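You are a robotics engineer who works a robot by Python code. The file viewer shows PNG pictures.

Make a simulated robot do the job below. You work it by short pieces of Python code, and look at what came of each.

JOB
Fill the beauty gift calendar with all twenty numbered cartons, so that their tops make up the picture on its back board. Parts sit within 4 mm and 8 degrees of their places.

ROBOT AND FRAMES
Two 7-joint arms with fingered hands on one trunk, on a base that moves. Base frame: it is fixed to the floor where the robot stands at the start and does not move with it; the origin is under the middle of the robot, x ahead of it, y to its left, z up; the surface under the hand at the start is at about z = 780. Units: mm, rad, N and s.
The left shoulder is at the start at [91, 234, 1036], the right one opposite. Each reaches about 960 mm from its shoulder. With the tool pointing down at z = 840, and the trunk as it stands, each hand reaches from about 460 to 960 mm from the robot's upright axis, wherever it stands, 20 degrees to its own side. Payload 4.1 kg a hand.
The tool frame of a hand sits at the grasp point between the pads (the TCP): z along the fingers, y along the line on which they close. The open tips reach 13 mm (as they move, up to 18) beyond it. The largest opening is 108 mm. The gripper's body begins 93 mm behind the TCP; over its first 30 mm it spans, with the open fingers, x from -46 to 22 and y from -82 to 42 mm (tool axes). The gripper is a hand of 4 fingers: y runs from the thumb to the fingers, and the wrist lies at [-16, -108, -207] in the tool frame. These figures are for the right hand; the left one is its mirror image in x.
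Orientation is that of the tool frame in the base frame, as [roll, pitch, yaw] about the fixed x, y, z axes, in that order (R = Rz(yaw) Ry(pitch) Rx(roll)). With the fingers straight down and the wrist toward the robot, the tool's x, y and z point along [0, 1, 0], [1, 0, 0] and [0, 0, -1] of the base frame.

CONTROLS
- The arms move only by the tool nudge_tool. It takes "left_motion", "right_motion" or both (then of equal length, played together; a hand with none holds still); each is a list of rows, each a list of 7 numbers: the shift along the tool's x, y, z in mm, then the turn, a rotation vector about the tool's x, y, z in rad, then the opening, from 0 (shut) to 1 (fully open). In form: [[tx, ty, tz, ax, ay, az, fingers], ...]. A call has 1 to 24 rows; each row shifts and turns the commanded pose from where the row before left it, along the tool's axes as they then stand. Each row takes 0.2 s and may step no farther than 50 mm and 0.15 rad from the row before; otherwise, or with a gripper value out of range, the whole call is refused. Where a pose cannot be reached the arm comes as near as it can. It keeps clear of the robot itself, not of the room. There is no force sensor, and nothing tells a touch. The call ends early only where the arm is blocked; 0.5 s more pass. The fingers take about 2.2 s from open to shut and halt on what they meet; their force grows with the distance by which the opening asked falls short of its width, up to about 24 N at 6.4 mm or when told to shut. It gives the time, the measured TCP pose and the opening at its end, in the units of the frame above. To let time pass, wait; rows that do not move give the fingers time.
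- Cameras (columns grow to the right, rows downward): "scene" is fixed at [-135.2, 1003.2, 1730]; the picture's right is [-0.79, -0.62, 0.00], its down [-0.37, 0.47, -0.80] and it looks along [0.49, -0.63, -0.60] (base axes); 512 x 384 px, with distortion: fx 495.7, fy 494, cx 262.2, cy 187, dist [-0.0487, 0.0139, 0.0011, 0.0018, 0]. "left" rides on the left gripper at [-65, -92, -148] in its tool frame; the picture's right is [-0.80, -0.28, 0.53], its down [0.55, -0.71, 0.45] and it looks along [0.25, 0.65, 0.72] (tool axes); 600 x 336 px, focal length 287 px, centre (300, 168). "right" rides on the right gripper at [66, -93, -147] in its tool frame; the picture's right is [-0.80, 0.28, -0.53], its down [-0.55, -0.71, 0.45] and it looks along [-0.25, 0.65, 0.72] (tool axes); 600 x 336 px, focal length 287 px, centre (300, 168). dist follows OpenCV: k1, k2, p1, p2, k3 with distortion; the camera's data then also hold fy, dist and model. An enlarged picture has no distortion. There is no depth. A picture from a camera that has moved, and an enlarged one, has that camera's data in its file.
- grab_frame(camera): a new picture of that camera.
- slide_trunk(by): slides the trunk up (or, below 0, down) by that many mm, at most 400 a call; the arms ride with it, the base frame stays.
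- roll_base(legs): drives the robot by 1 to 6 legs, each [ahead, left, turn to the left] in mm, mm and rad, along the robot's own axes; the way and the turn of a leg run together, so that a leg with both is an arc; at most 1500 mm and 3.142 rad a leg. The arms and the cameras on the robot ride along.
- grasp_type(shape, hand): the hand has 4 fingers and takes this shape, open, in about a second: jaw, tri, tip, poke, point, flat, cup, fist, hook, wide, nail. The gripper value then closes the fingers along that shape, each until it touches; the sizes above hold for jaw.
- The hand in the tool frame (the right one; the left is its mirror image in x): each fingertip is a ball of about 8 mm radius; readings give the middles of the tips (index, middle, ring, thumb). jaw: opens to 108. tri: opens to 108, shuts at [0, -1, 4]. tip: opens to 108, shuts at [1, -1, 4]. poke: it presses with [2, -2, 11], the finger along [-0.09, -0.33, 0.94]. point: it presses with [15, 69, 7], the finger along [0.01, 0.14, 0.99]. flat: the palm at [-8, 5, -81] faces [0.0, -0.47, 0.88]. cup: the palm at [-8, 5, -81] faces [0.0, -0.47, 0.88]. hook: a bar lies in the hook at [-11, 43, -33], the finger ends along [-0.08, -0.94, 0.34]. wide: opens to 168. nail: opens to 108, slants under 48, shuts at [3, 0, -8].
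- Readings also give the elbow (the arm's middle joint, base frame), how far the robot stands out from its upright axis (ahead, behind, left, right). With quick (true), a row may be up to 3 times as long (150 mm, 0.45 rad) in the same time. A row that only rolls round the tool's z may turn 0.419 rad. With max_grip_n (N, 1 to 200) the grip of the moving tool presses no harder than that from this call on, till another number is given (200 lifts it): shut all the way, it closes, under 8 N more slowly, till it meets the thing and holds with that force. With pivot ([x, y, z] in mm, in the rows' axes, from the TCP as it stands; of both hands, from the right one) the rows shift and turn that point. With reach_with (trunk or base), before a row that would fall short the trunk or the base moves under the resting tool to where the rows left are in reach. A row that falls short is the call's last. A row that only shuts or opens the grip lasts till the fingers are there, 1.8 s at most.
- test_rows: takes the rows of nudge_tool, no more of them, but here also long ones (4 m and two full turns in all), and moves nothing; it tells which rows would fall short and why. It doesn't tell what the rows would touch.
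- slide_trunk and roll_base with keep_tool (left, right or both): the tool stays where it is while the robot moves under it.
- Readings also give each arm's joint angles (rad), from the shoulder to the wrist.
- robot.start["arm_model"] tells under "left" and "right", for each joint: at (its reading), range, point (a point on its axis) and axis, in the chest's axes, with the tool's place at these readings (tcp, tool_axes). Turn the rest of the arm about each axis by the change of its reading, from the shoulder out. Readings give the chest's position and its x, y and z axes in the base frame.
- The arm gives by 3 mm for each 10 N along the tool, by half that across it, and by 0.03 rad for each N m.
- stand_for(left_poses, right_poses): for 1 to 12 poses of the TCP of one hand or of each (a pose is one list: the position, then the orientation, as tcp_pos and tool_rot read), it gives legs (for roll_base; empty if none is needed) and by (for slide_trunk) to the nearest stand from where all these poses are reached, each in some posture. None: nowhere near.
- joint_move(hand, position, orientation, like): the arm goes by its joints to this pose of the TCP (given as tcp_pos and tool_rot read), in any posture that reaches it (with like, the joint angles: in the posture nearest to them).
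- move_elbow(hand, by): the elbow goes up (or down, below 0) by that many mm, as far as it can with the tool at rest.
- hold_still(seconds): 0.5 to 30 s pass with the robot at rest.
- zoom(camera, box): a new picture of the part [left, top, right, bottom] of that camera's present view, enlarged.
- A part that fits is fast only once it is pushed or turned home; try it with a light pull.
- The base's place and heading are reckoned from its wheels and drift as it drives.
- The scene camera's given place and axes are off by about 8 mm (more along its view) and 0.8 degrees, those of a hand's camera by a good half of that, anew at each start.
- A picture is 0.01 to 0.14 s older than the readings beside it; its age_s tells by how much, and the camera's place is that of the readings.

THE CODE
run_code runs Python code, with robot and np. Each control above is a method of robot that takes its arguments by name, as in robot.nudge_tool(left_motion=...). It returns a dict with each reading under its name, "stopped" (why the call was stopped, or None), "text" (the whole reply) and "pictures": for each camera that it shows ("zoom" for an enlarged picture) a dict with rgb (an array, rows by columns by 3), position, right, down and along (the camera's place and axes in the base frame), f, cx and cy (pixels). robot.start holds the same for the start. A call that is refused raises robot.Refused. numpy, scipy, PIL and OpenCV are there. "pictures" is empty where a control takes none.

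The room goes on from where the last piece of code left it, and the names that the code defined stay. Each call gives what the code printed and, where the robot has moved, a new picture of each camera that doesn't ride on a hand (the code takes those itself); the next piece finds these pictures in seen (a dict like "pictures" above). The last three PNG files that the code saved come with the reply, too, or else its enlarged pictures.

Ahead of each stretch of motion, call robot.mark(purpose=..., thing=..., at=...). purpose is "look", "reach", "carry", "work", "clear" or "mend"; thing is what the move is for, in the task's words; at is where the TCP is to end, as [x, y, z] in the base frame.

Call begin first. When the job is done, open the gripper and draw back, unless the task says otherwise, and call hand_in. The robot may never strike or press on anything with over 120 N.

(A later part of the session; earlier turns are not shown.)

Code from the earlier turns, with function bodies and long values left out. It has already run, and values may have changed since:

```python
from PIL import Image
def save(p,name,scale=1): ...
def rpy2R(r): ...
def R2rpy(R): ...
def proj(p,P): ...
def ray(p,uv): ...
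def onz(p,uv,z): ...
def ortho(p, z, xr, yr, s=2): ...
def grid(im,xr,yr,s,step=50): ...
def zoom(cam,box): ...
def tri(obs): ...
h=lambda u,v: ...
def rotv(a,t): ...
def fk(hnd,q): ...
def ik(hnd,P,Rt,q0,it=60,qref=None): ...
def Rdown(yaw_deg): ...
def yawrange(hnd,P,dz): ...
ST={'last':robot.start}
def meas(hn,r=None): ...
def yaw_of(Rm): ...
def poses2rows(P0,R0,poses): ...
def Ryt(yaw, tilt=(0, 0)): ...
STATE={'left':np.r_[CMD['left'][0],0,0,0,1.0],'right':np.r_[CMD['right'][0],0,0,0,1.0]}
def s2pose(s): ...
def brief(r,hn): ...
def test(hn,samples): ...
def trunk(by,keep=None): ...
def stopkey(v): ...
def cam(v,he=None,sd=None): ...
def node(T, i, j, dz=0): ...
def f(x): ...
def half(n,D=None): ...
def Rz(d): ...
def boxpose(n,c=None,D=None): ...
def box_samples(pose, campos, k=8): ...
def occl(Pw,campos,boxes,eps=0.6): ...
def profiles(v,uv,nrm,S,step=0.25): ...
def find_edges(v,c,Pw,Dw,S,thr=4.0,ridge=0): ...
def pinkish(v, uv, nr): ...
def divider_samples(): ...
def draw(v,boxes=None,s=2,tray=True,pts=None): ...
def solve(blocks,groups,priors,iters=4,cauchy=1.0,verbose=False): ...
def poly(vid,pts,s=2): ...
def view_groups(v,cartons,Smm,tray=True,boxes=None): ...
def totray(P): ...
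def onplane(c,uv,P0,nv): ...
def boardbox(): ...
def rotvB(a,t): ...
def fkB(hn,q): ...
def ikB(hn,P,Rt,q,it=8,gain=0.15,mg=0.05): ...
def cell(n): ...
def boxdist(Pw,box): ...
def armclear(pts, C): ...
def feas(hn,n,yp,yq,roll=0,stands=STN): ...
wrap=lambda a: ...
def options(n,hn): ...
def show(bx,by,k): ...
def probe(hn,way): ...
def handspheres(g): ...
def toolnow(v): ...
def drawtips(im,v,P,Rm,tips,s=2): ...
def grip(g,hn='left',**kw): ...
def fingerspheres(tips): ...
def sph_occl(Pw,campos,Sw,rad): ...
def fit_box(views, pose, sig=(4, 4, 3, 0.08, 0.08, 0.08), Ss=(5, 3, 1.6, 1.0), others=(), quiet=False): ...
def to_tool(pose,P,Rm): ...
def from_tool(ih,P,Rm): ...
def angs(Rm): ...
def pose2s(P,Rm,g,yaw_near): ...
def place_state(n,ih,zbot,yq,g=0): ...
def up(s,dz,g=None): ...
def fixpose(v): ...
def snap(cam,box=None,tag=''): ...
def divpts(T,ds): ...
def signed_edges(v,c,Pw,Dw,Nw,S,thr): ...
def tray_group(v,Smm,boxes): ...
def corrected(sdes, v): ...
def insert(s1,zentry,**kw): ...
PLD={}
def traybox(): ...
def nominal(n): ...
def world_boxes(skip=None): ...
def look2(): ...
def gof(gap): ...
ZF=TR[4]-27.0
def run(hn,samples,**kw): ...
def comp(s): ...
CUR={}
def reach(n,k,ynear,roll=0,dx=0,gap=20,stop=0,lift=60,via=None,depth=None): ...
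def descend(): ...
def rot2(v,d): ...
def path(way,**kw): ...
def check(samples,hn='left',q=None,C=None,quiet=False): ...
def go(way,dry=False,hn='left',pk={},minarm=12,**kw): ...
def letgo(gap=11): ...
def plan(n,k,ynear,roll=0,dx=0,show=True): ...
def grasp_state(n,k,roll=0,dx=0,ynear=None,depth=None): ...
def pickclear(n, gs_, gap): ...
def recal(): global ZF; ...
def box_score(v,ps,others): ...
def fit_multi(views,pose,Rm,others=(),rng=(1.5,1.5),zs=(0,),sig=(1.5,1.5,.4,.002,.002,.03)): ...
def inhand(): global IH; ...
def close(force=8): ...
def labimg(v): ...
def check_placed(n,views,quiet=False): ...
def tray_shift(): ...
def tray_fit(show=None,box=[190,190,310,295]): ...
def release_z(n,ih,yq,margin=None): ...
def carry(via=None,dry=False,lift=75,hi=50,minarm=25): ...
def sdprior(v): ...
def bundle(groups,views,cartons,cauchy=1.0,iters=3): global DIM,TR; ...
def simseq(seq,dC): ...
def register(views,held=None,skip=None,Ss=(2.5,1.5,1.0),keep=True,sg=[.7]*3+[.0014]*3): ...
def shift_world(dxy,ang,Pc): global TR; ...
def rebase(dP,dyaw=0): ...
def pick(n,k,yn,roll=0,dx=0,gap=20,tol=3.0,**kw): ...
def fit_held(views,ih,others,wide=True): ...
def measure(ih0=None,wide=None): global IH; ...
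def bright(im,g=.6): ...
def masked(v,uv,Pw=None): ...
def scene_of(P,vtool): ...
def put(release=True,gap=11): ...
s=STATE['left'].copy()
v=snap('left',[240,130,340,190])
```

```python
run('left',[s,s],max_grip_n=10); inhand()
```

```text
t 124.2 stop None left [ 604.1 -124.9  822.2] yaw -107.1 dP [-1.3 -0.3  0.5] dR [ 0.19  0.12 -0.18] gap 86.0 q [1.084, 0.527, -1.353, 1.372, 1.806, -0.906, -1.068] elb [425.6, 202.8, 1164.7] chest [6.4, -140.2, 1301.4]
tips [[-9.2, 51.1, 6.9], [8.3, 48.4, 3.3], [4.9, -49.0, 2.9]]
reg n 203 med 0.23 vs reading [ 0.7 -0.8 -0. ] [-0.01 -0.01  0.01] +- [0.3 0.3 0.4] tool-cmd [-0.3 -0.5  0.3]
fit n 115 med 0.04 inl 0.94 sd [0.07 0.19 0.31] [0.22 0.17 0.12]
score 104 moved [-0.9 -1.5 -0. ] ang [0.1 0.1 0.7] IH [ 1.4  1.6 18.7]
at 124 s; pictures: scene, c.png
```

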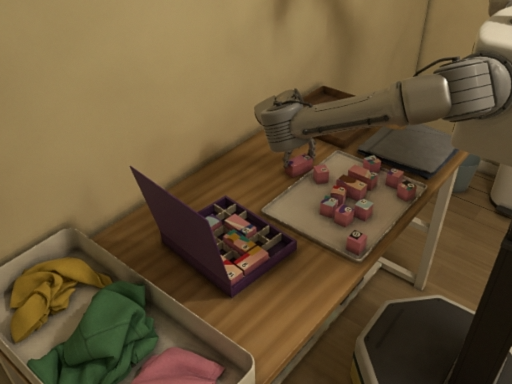

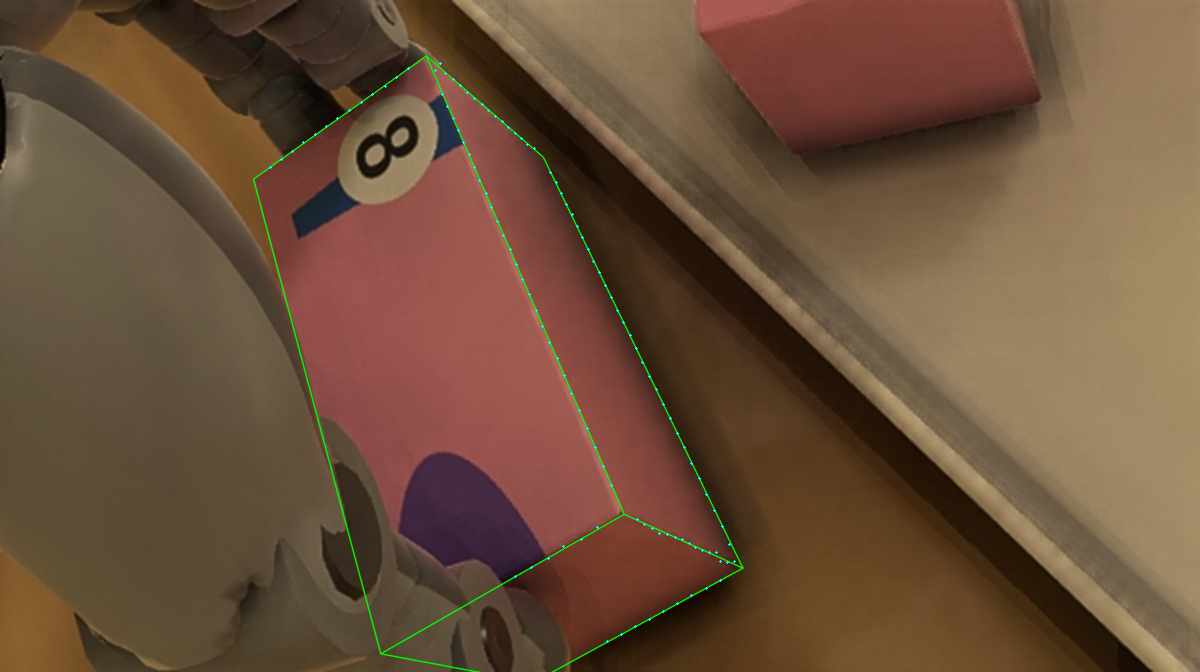

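```python
carry()
```

```text
arm-board/wall 145 hand-board/wall 159 ikerr 0.0 torso 361 [ 1.06  0.91 -1.4   1.5   1.77 -1.7  -2.49] elb [ 385.  326. 1221.]
t 128.9 stop None left [544.  201.  862.9] yaw 172.5 dP [-1.   1.6  1.7] dR [-0.04  0.27  0.28] gap 85.0 q [1.07, 0.918, -1.401, 1.522, 1.777, -1.7, -2.482] elb [377.6, 329.2, 1223.2] chest [6.1, -139.8, 1300.0]
reg n 516 med 0.24 vs reading [ 0.1 -0.7 -0.2] [-0.06 -0.   -0.02] +- [0.1 0.1 0.2] tool-cmd [-0.5  1.3  0.9]
fit n 116 med 0.05 inl 0.96 sd [0.2  0.1  0.35] [0.17 0.24 0.13]
best start (0, 0) score 104
frac 0.90 IH change [-0.28 -0.43 -0.02] [0.73 0.17 0.2 ] | off cell [-0.22  1.48 33.91] ang [-0.35 -0.53  0.09] zrel 789.1
at 129 s; pictures: scene, a.png, b.png
```

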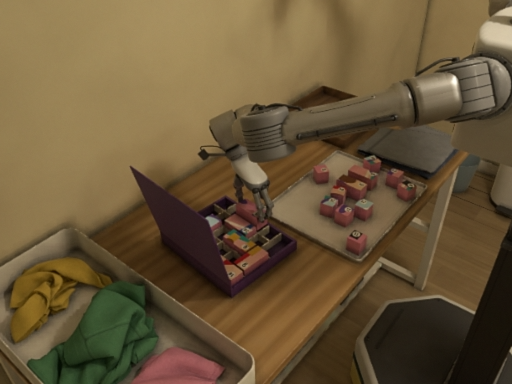

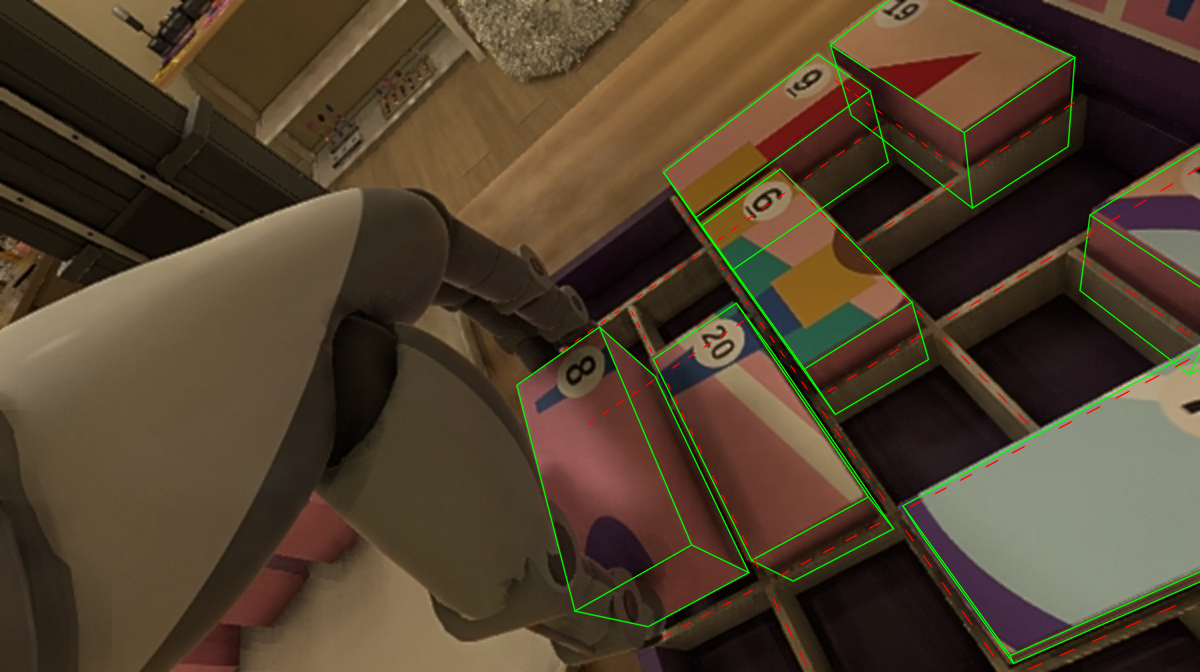

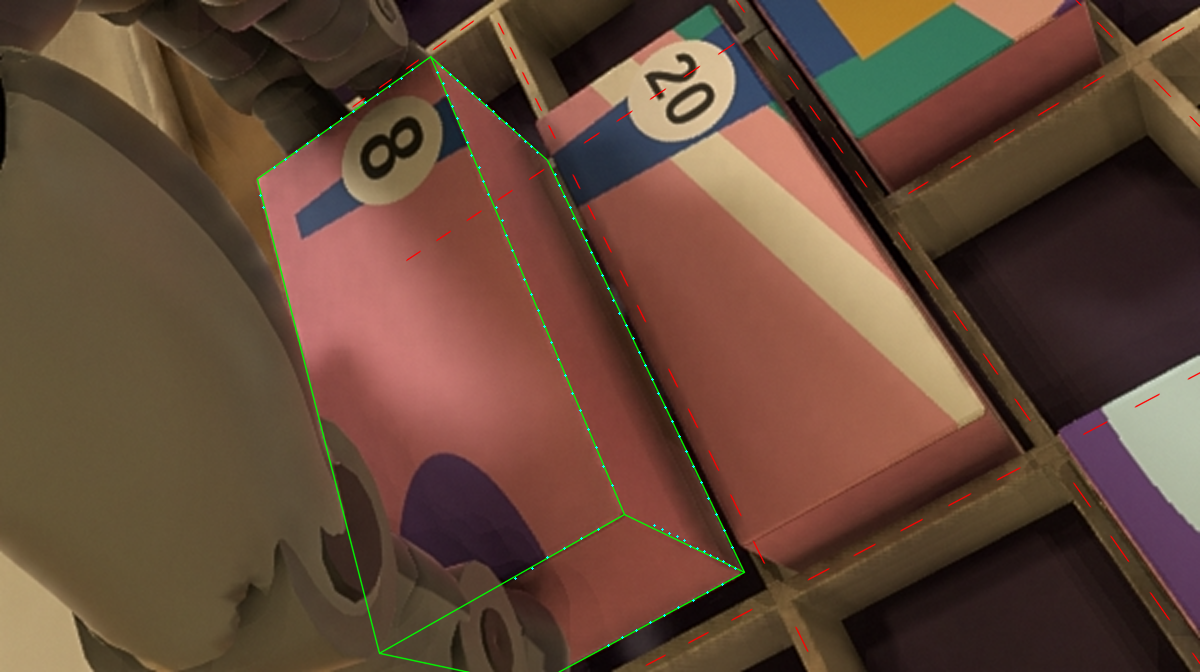

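```python
ok=put()
def close(force=10):
    grip(0,max_grip_n=force)
    for i in range(3):
        t=np.array(ST['last']['left_fingertips'])
        if max(t[0,1],t[1,1])-t[3,1]<CUR['w']+15.8: break
        s=STATE['left'].copy(); run('left',[s,s,s],max_grip_n=force)
    inhand()
if ok:
    plan(2,1,-162); gs_,w=grasp_state(2,1,0,-1,-162); print(pickclear(2,gs_,58))
```

```text
arm-board/wall 149 hand-board/wall 154 ikerr 0.0 torso 394 [ 1.04  0.85 -1.43  1.42  1.74 -1.68 -2.52] elb [ 388.  312. 1200.]
t 130.8 stop None left [543.3 198.2 830. ] yaw 172.1 dP [-1.9  0.5  1.1] dR [ 0.25  0.23 -0.02] gap 86.0 q [1.037, 0.86, -1.417, 1.447, 1.737, -1.684, -2.512] elb [383.0, 314.6, 1201.1] chest [6.2, -139.9, 1300.0]
reg n 221 med 0.29 vs reading [ 0.2 -0.2  0.3] [-0.05  0.02 -0.03] +- [0.2 0.1 0.3] tool-cmd [-1.   0.8  1. ]
fit n 61 med 0.10 inl 0.98 sd [0.5  0.25 0.63] [0.46 0.39 0.18]
in cell: score 55 IH change [-0.07 -0.07 -0.05] off [-0.47 -0.45  1.78]
t 132.3 stop None left [543.3 198.3 830.4] yaw 172.0 dP [-1.9  0.6  1.5] dR [ 0.14  0.24 -0.08] gap 100.1 q [1.038, 0.86, -1.417, 1.447, 1.737, -1.684, -2.512] elb [385.4, 319.0, 1203.1] chest [6.1, -139.9, 1300.0]
reg n 207 med 0.28 vs reading [ 0.2 -0.1  0.4] [-0.01  0.01 -0.01] +- [0.2 0.1 0.3] tool-cmd [-1.   0.9  1.4]
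carton 8 score 55 off cell [-1.34 -0.77  0.63] ang [ 0.02  0.07 -0.88]
2 pick -162 place 83 | arm-board/wall 135 hand-board/wall 18 ikerr 0.0 torso 274 [ 0.15  0.86 -0.55  1.9   0.23 -1.84  2.03] elb [ 152.  376. 1046.]
    every row is in reach
{3: 10.3}
at 132 s; pictures: scene, a.png, b.png
```

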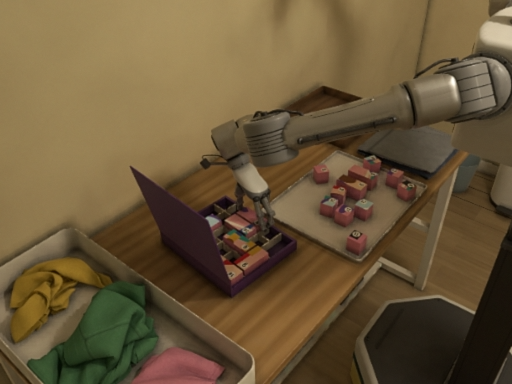

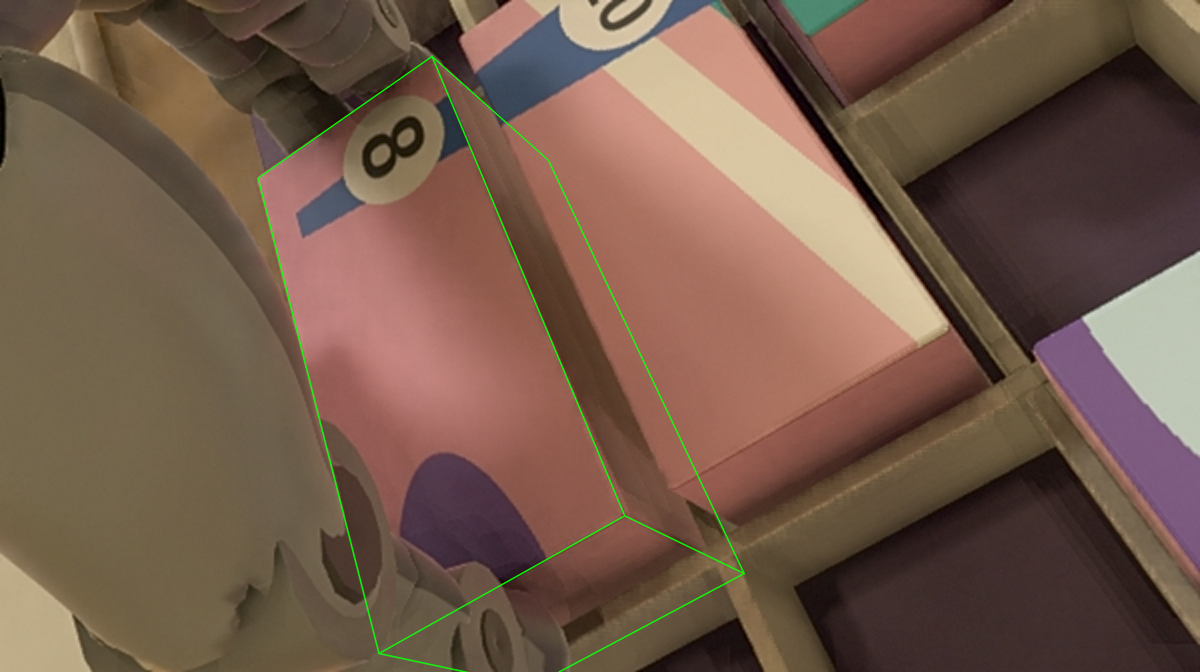

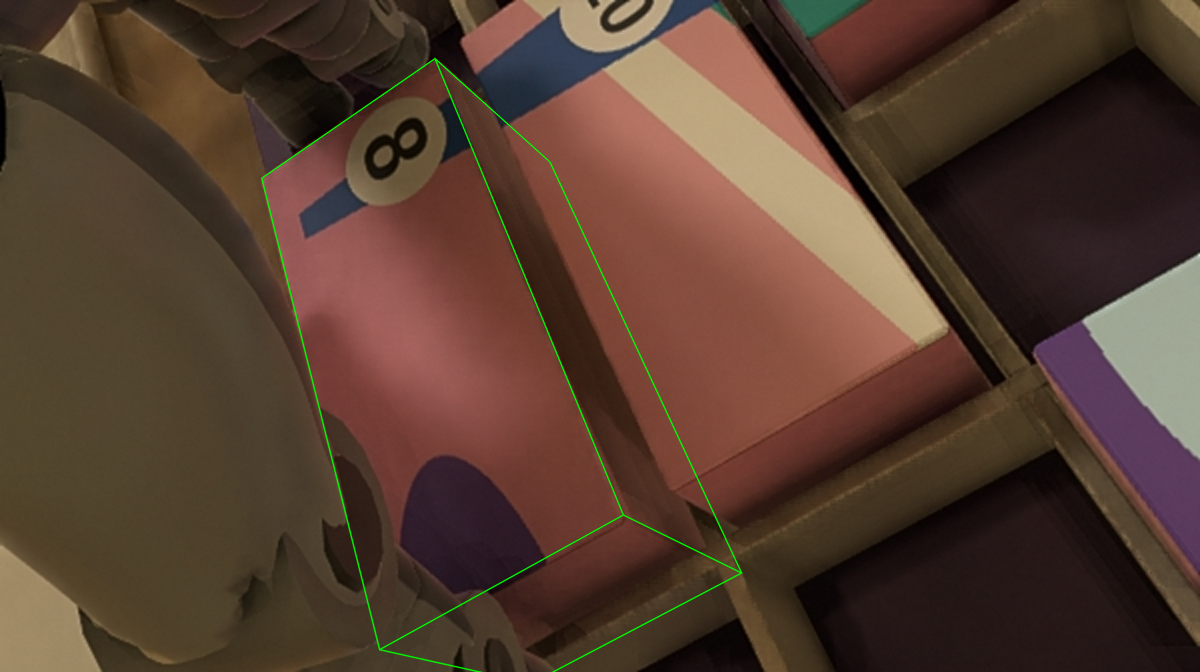

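```python
ZF+=0.5
for n in PLD: PLD[n]=nominal(n)
BIAS=np.array([-0.5,0,0.4])
pick(2,1,-162,dx=-0.5,gap=18); carry()
```

```text
near: {3: 9.9}
arm-board/wall 150 hand-board/wall 156 ikerr 0.0 torso 314 [ 0.99  0.67 -1.41  1.87  1.74 -1.3  -1.56] elb [ 401.  258. 1153.]
t 135.4 stop None left [412.3 -58.5 827. ] yaw -162.2 dP [-1.2 -0.9  1.7] dR [0.21 0.28 0.05] gap 57.7 q [1.005, 0.672, -1.424, 1.894, 1.745, -1.293, -1.541] elb [402.7, 258.1, 1158.6] chest [5.3, -139.2, 1300.4]
reg n 447 med 0.22 vs reading [-0.3 -0.  -0.7] [ 0.01  0.03 -0.02] +- [0.2 0.2 0.2] tool-cmd [-1.3 -0.6  1.6]
grasp error (tool) [ 0.3  0.9 -1.2] world [-0.8 -0.6  1.2]
t 137.1 stop None left [411.8 -58.2 827.8] yaw -162.2 dP [-1.7 -0.6  2.5] dR [0.21 0.28 0.05] gap 35.0 q [1.005, 0.67, -1.424, 1.894, 1.745, -1.293, -1.539] elb [402.7, 258.1, 1158.6] chest [5.3, -139.2, 1300.4]
tips [[-9.4, 24.2, 4.9], [8.8, 24.7, 4.2], [1.6, -27.2, 2.9]]
reg n 267 med 0.21 vs reading [ 0.3 -0.6 -0.5] [ 0.   -0.01  0.01] +- [0.3 0.3 0.3] tool-cmd [-1.  -1.4  1.9]
fit n 82 med 0.05 inl 0.95 sd [0.2  0.2  0.38] [0.24 0.31 0.25]
score 70 moved [-1.6  0.2 -0.5] ang [-0.2 -0.3 -0.7] IH [-0.7 -0.5 20.4]
arm-board/wall 136 hand-board/wall 25 ikerr 0.0 torso 273 [ 0.16  0.87 -0.52  1.95  0.25 -1.9   2.03] elb [ 154.  380. 1051.]
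t 145.6 stop None left [489.3 345.  863.1] yaw 84.1 dP [-1.7  1.   0.7] dR [0.06 0.05 0.15] gap 35.0 q [0.15, 0.855, -0.497, 1.962, 0.227, -1.916, 2.012] elb [147.9, 376.8, 1045.3] chest [4.8, -139.5, 1301.3]
reg n 228 med 0.29 vs reading [ 1.1 -0.9  0.4] [-0.   -0.03 -0.02] +- [0.1 0.2 0.4] tool-cmd [-0.2 -0.2  1. ]
fit n 85 med 0.05 inl 0.99 sd [0.13 0.29 0.47] [0.35 0.23 0.25]
best start (0, 0) score 79
frac 0.93 IH change [-0.09 -0.2   0.05] [ 0.12 -0.04  0.09] | off cell [ 0.35 -0.34 33.  ] ang [-0.06  0.03  0.1 ] zrel 803.3
at 146 s; pictures: scene, c.png, a.png, b.png
```

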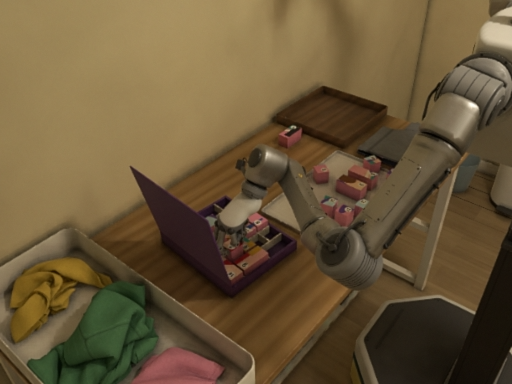

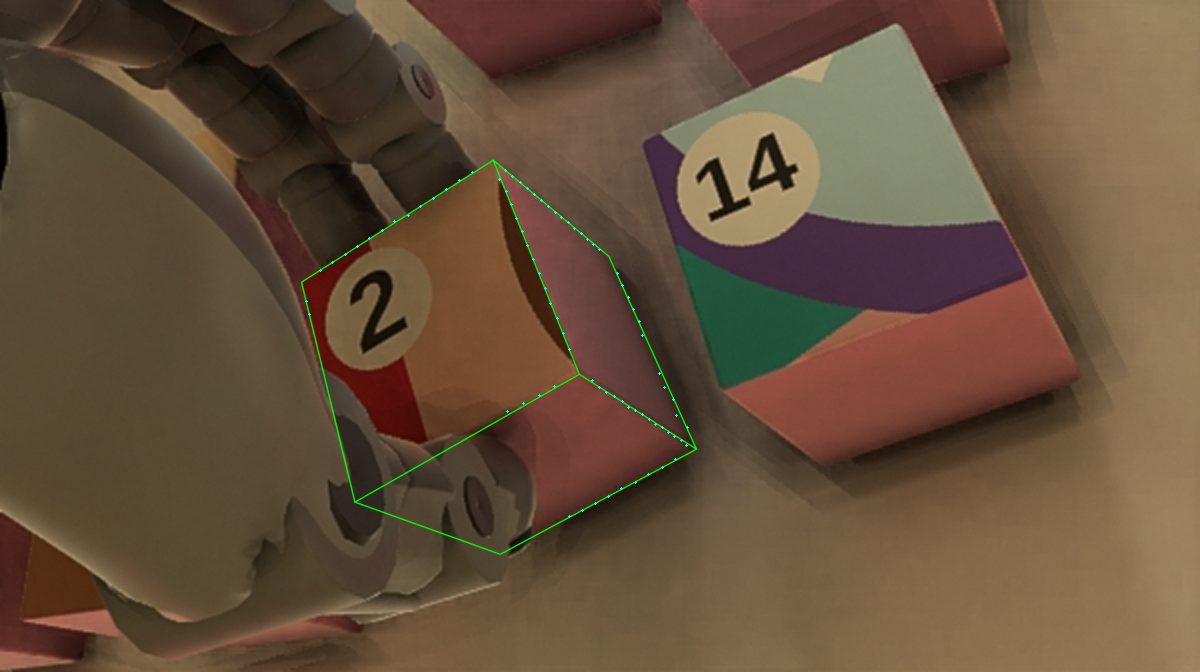

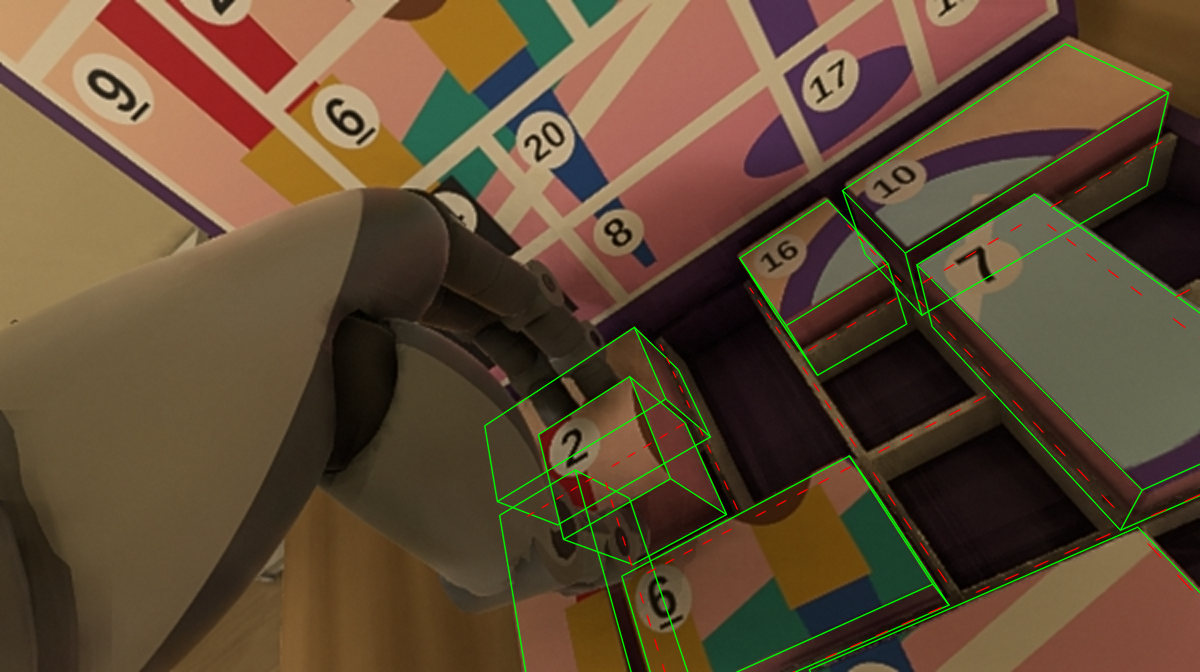

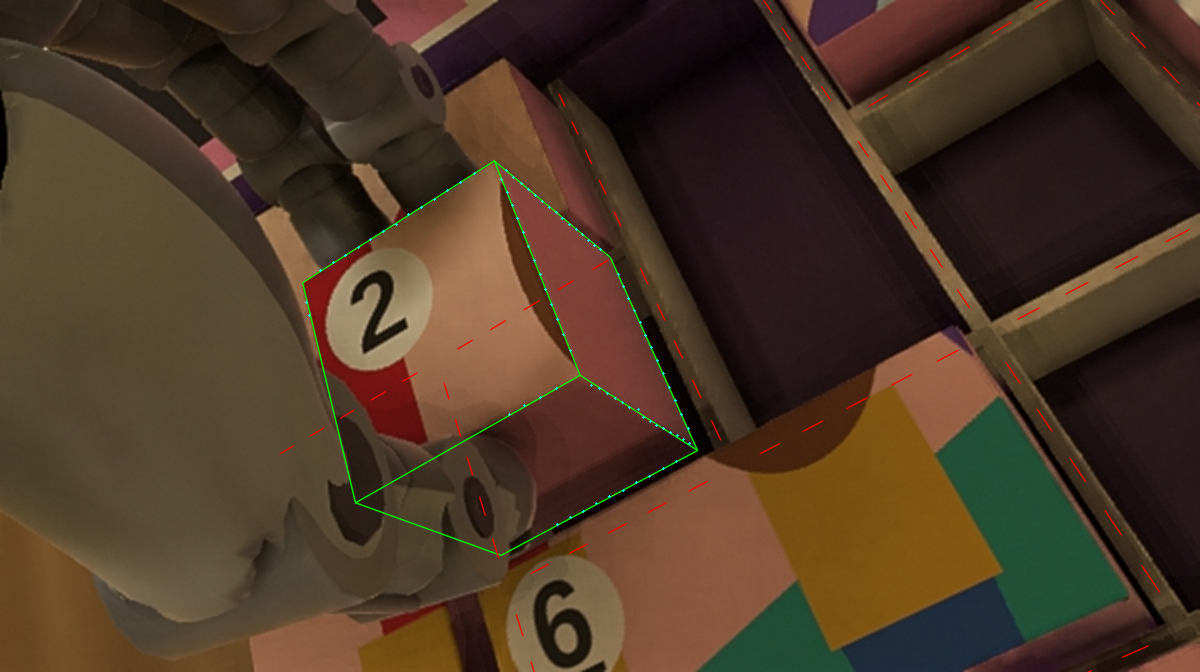

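```python
ok=put(gap=9)
if ok: plan(15,0,51);plan(15,-1,-39);plan(1,-2,0);plan(17,0,88);plan(12,1,-91)
```

```text
arm-board/wall 139 hand-board/wall 21 ikerr 0.0 torso 296 [ 0.14  0.84 -0.52  1.91  0.21 -1.86  2.02] elb [ 150.  372. 1042.]
t 146.9 stop None left [487.3 344.3 846. ] yaw 84.1 dP [-3.3 -0.1  1.2] dR [-0.05  0.08  0.25] gap 34.7 q [0.141, 0.853, -0.525, 1.936, 0.216, -1.88, 2.033] elb [146.2, 377.4, 1043.9] chest [4.8, -139.5, 1301.2]
reg n 129 med 0.32 vs reading [ 0.4 -1.4  0. ] [-0.   -0.01 -0.03] +- [0.1 0.2 0.5] tool-cmd [-2.  -1.1  2.1]
fit n 53 med 0.07 inl 0.96 sd [0.24 0.62 0.78] [0.49 0.37 0.31]
in cell: score 47 IH change [0.03 0.17 0.31] off [-1.73 -1.01 16.19]
t 148.4 stop None left [487.3 344.2 846.2] yaw 84.1 dP [-3.3 -0.2  1.4] dR [-0.05  0.08  0.25] gap 48.1 q [0.141, 0.853, -0.524, 1.936, 0.216, -1.88, 2.033] elb [146.2, 377.4, 1043.9] chest [4.8, -139.5, 1301.2]
reg n 125 med 0.33 vs reading [ 0.4 -1.3 -0.1] [-0.   -0.   -0.02] +- [0.1 0.2 0.5] tool-cmd [-2.  -1.2  2.1]
carton 2 score 41 off cell [-1.5  -0.09  0.38] ang [ 0.03 -0.    0.88]
15 pick 51 place -7 | arm-board/wall 113 hand-board/wall 31 ikerr 0.0 torso 270 [ 1.06  1.1  -1.83  1.65  0.28 -0.51  1.65] elb [ 339.  381. 1247.]
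    every row is in reach
15 pick -39 place -97 | arm-board/wall 92 hand-board/wall 31 ikerr 0.0 torso 226 [ 0.99  0.86 -1.21  1.04  2.11 -1.16 -1.59] elb [ 380.  319. 1195.]
    every row is in reach
1 pick -1 place -187 | arm-board/wall 130 hand-board/wall 31 ikerr 0.0 torso 266 [ 0.94  1.13 -1.46  1.87  1.7  -1.54 -2.37] elb [ 318.  394. 1231.]
    every row is in reach
17 pick 88 place -7 | arm-board/wall 114 hand-board/wall 31 ikerr 110.6 torso 184 [ 1.07  1.17 -1.91  1.77  0.11 -0.54  1.81] elb [ 322.  398. 1263.]
    left hand would fall short: row 3, 4, 5, 6, 7, 8 (row 3: joint 6, 7 at its end (1 is at the shoulder); short by 13.0 mm and 0.0 rad; another posture of the arm reaches the last pose; with reach_with the robot l
12 pick -91 place 83 | arm-board/wall 100 hand-board/wall 18 ikerr 0.0 torso 179 [ 0.64  1.04 -1.14  1.69  0.62 -1.62  2.34] elb [ 276.  393. 1152.]
    every row is in reach
at 148 s; pictures: scene, a.png, b.png
```

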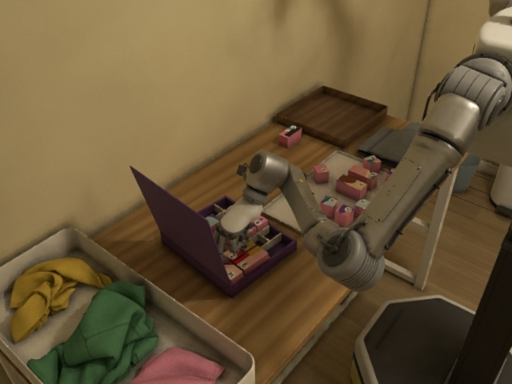

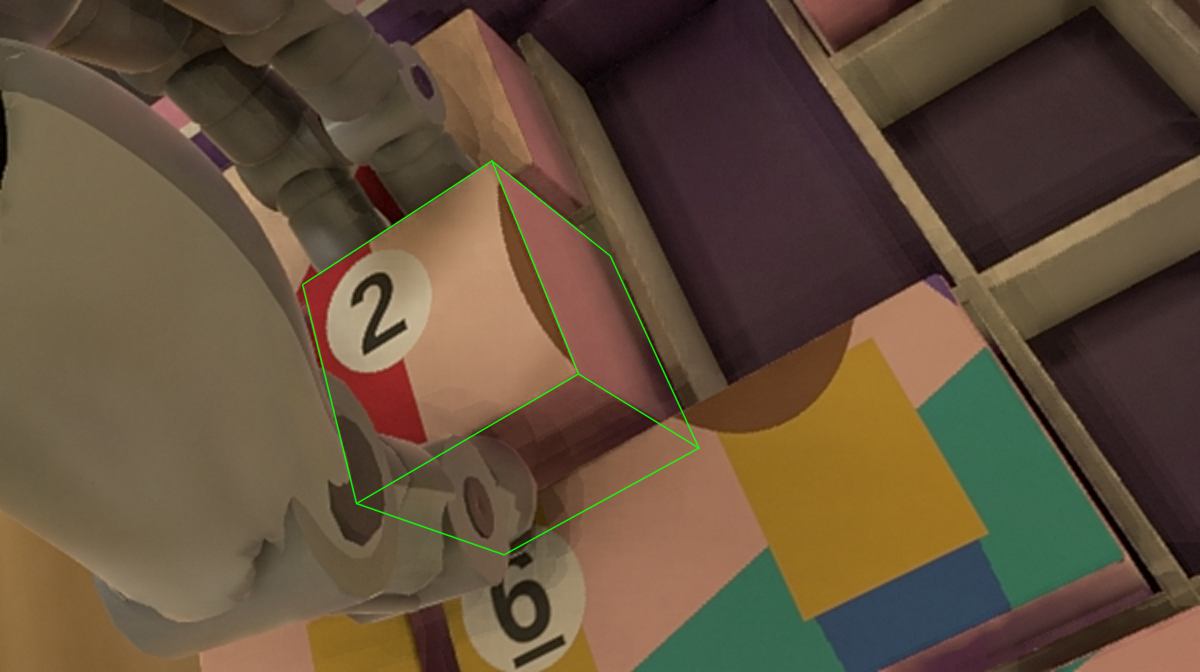

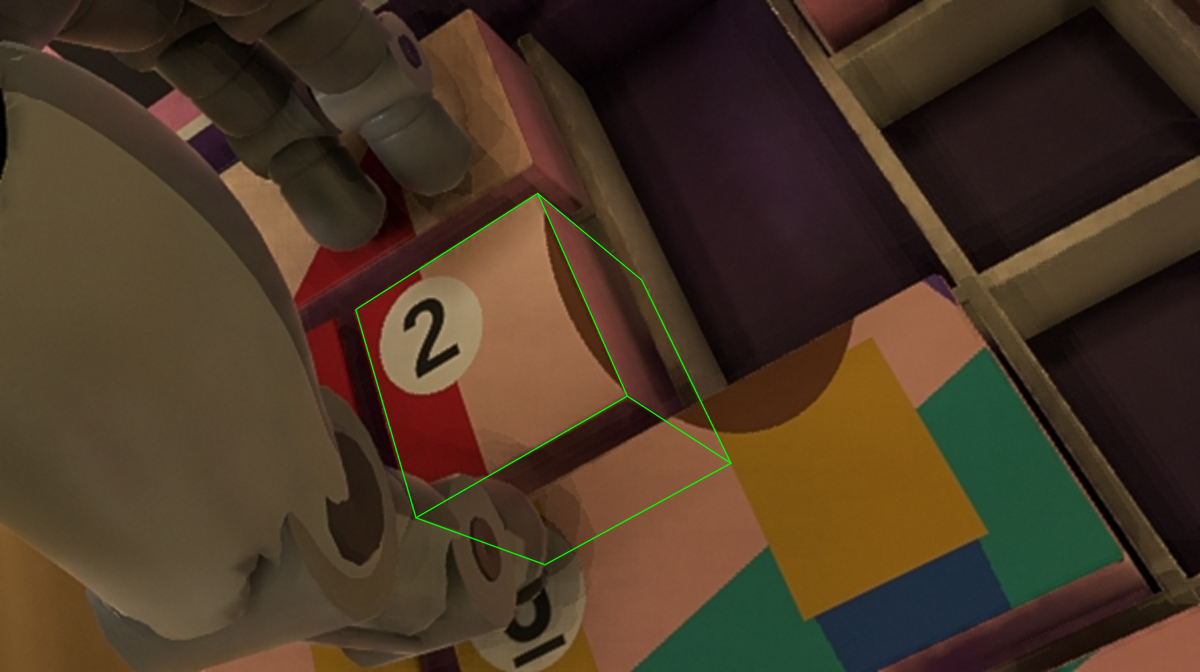

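```python
BIAS=np.array([-1.2,-0.2,1.0])
pick(15,0,51,dx=-0.5); carry()
```

```text
near: {}
arm-board/wall 118 hand-board/wall 20 ikerr 0.0 torso 269 [ 1.06  0.32 -1.68  1.79  0.71 -1.86  2.69] elb [ 424.  131. 1127.]
t 152.7 stop None left [ 519.1 -121.   824.5] yaw 51.5 dP [-0.1  2.1 -0.2] dR [0.18 0.08 0.33] gap 58.5 q [1.108, 0.328, -1.719, 1.812, 0.754, -1.848, 2.745] elb [427.3, 128.9, 1140.7] chest [5.2, -141.5, 1301.5]
reg n 250 med 0.27 vs reading [ 0.9 -0.8 -0.2] [ 0.01 -0.03 -0.06] +- [0.3 0.3 0.3] tool-cmd [ 0.2  0.5 -0.5]
grasp error (tool) [-0.7  1.4  1.5] world [ 1.4  0.7 -1.5]
t 154.4 stop None left [ 519.1 -120.9  824.5] yaw 51.5 dP [-0.1  2.2 -0.2] dR [0.18 0.08 0.33] gap 36.9 q [1.108, 0.328, -1.719, 1.812, 0.754, -1.848, 2.745] elb [427.3, 128.9, 1140.7] chest [5.2, -141.5, 1301.5]
tips [[-9.1, 22.4, 4.6], [9.5, 23.2, 4.3], [2.0, -27.9, 3.0]]
reg n 162 med 0.28 vs reading [ 0.8 -0.7 -0.1] [ 0.   -0.03 -0.06] +- [0.3 0.4 0.3] tool-cmd [ 0.2  0.7 -0.4]
fit n 77 med 0.08 inl 1.00 sd [0.1  0.29 0.4 ] [0.31 0.26 0.27]
score 67 moved [0.6 0.8 0. ] ang [-0.2  0.2  0.8] IH [ 1.5 -1.7 16.9]
arm-board/wall 127 hand-board/wall 151 ikerr 0.0 torso 275 [ 1.13  1.13 -1.88  1.7   0.28 -0.51  1.67] elb [ 341.  382. 1270.]
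t 158.7 stop None left [658.  183.6 859. ] yaw -7.3 dP [-1.9  0.7  0.6] dR [-0.17  0.24  0.06] gap 33.8 q [1.124, 1.138, -1.861, 1.721, 0.295, -0.527, 1.655] elb [336.3, 387.0, 1269.7] chest [6.4, -139.0, 1301.7]
reg n 103 med 0.15 vs reading [ 0.3 -0.5 -0.1] [-0.01 -0.01  0.01] +- [0.2 0.3 0.4] tool-cmd [-1.5  0.6  0.5]
fit n 80 med 0.08 inl 1.00 sd [0.34 0.14 0.54] [0.25 0.42 0.27]
best start (0, 0) score 73
frac 0.91 IH change [-0.41 -0.11  0.35] [-0.12 -0.56 -0.13] | off cell [-0.54  0.27 31.65] ang [-0.75  0.23  0.27] zrel 788.6
at 159 s; pictures: scene, c.png, a.png, b.png
```

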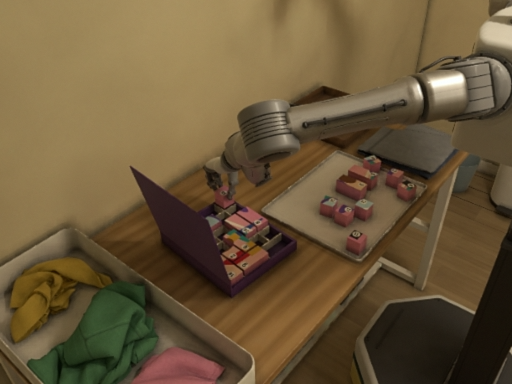

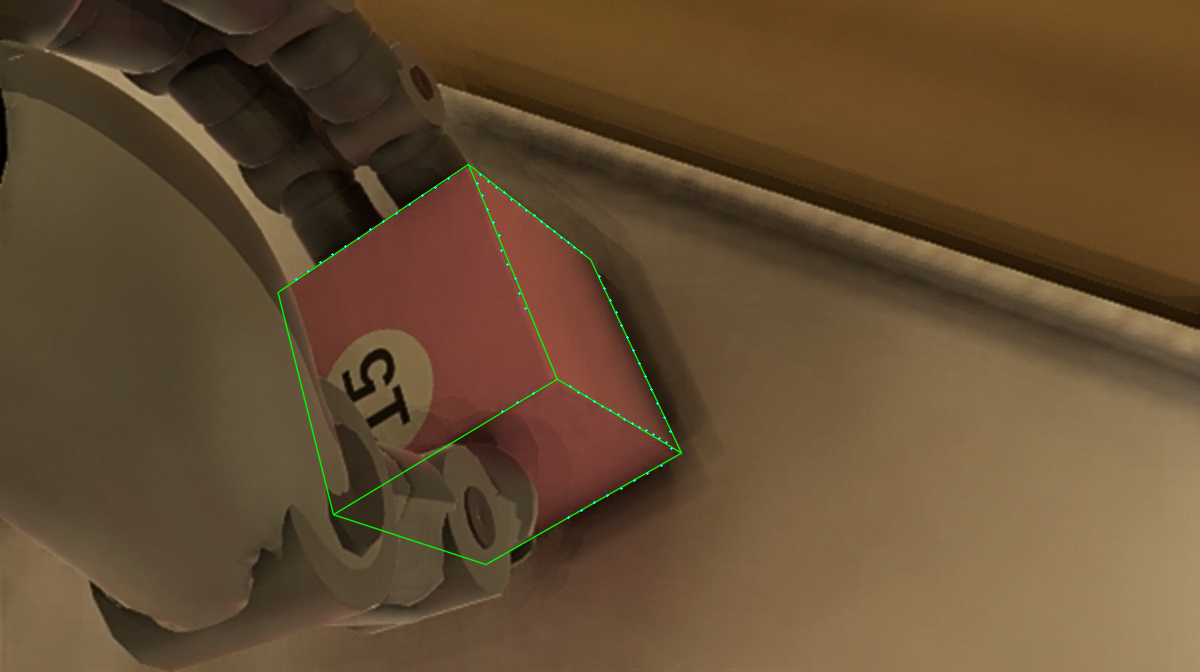

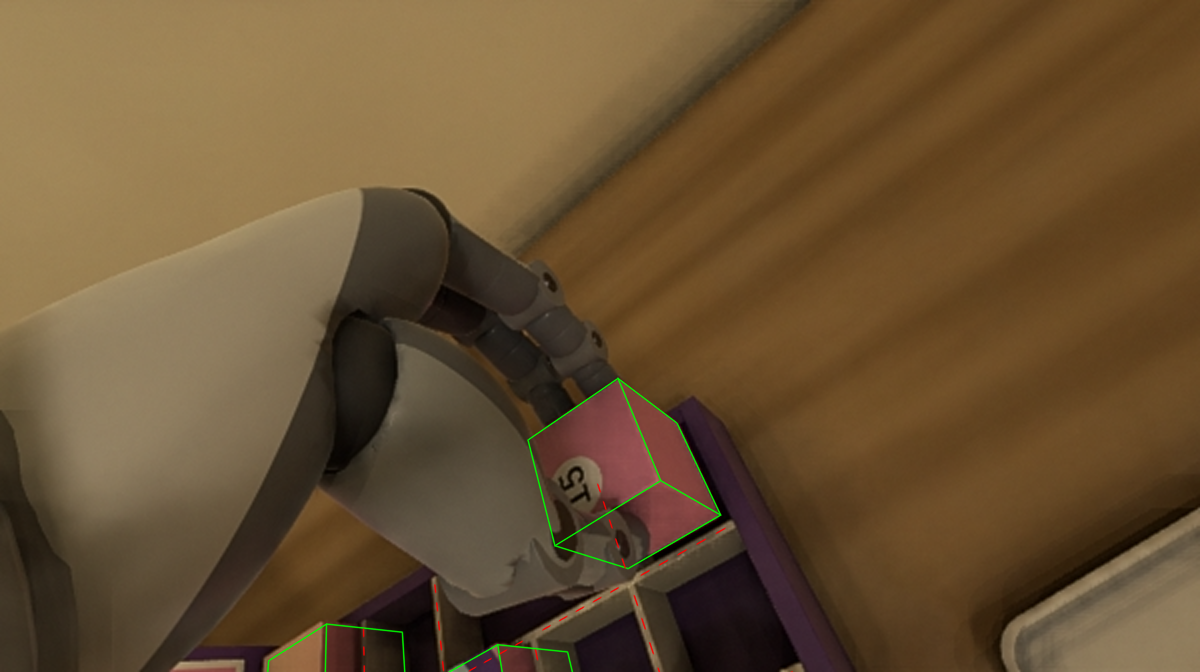

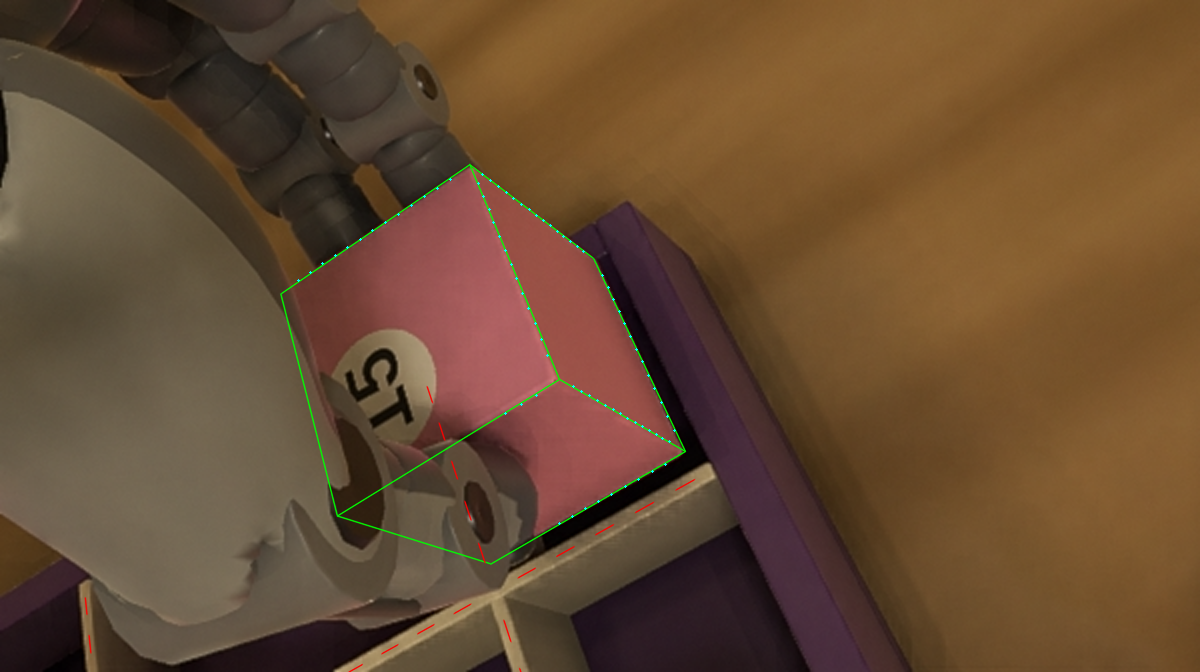

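```python
ok=put()
if ok:
    BIAS=np.array([-0.8,0,0.4]); plan(1,-2,0)
```

```text
arm-board/wall 110 hand-board/wall 151 ikerr 0.0 torso 396 [ 1.05  1.08 -1.84  1.63  0.23 -0.51  1.68] elb [ 343.  378. 1241.]
t 160.4 stop None left [658.7 183.1 828.1] yaw -7.6 dP [-1.6  0.8  0.8] dR [0.08 0.22 0.05] gap 34.0 q [1.079, 1.093, -1.855, 1.658, 0.232, -0.518, 1.689] elb [338.7, 378.3, 1245.8] chest [5.1, -139.4, 1299.3]
reg n 45 med 0.17 vs reading [ 0.5 -0.5 -0.1] [-0.01 -0.    0.  ] +- [0.4 0.4 0.4] tool-cmd [-1.3 -0.   0.8]
fit n 41 med 0.06 inl 1.00 sd [0.55 0.27 0.69] [0.48 0.49 0.35]
in cell: score 38 IH change [-0.08  0.09 -0.03] off [ 0.32 -0.58  0.97]
t 162.0 stop None left [658.4 183.5 827.9] yaw -7.6 dP [-1.9  1.2  0.6] dR [0.09 0.28 0.05] gap 51.0 q [1.077, 1.093, -1.855, 1.658, 0.232, -0.518, 1.689] elb [338.7, 378.3, 1245.8] chest [5.0, -139.4, 1299.3]
reg n 22 med 0.28 vs reading [ 0.2 -0.3 -0.1] [-0.01 -0.    0.  ] +- [0.6 0.5 0.5] tool-cmd [-1.9  0.6  0.6]
carton 15 score 38 off cell [ 0.36 -0.06  0.27] ang [ 0.   -0.02 -0.82]
1 pick -1 place -187 | arm-board/wall 144 hand-board/wall 70 ikerr 0.0 torso 341 [ 1.51  0.91 -2.54  1.5  -0.8   1.01  0.13] elb [ 414.  302. 1339.]
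    every row is in reach
at 162 s; pictures: scene, a.png, b.png
```

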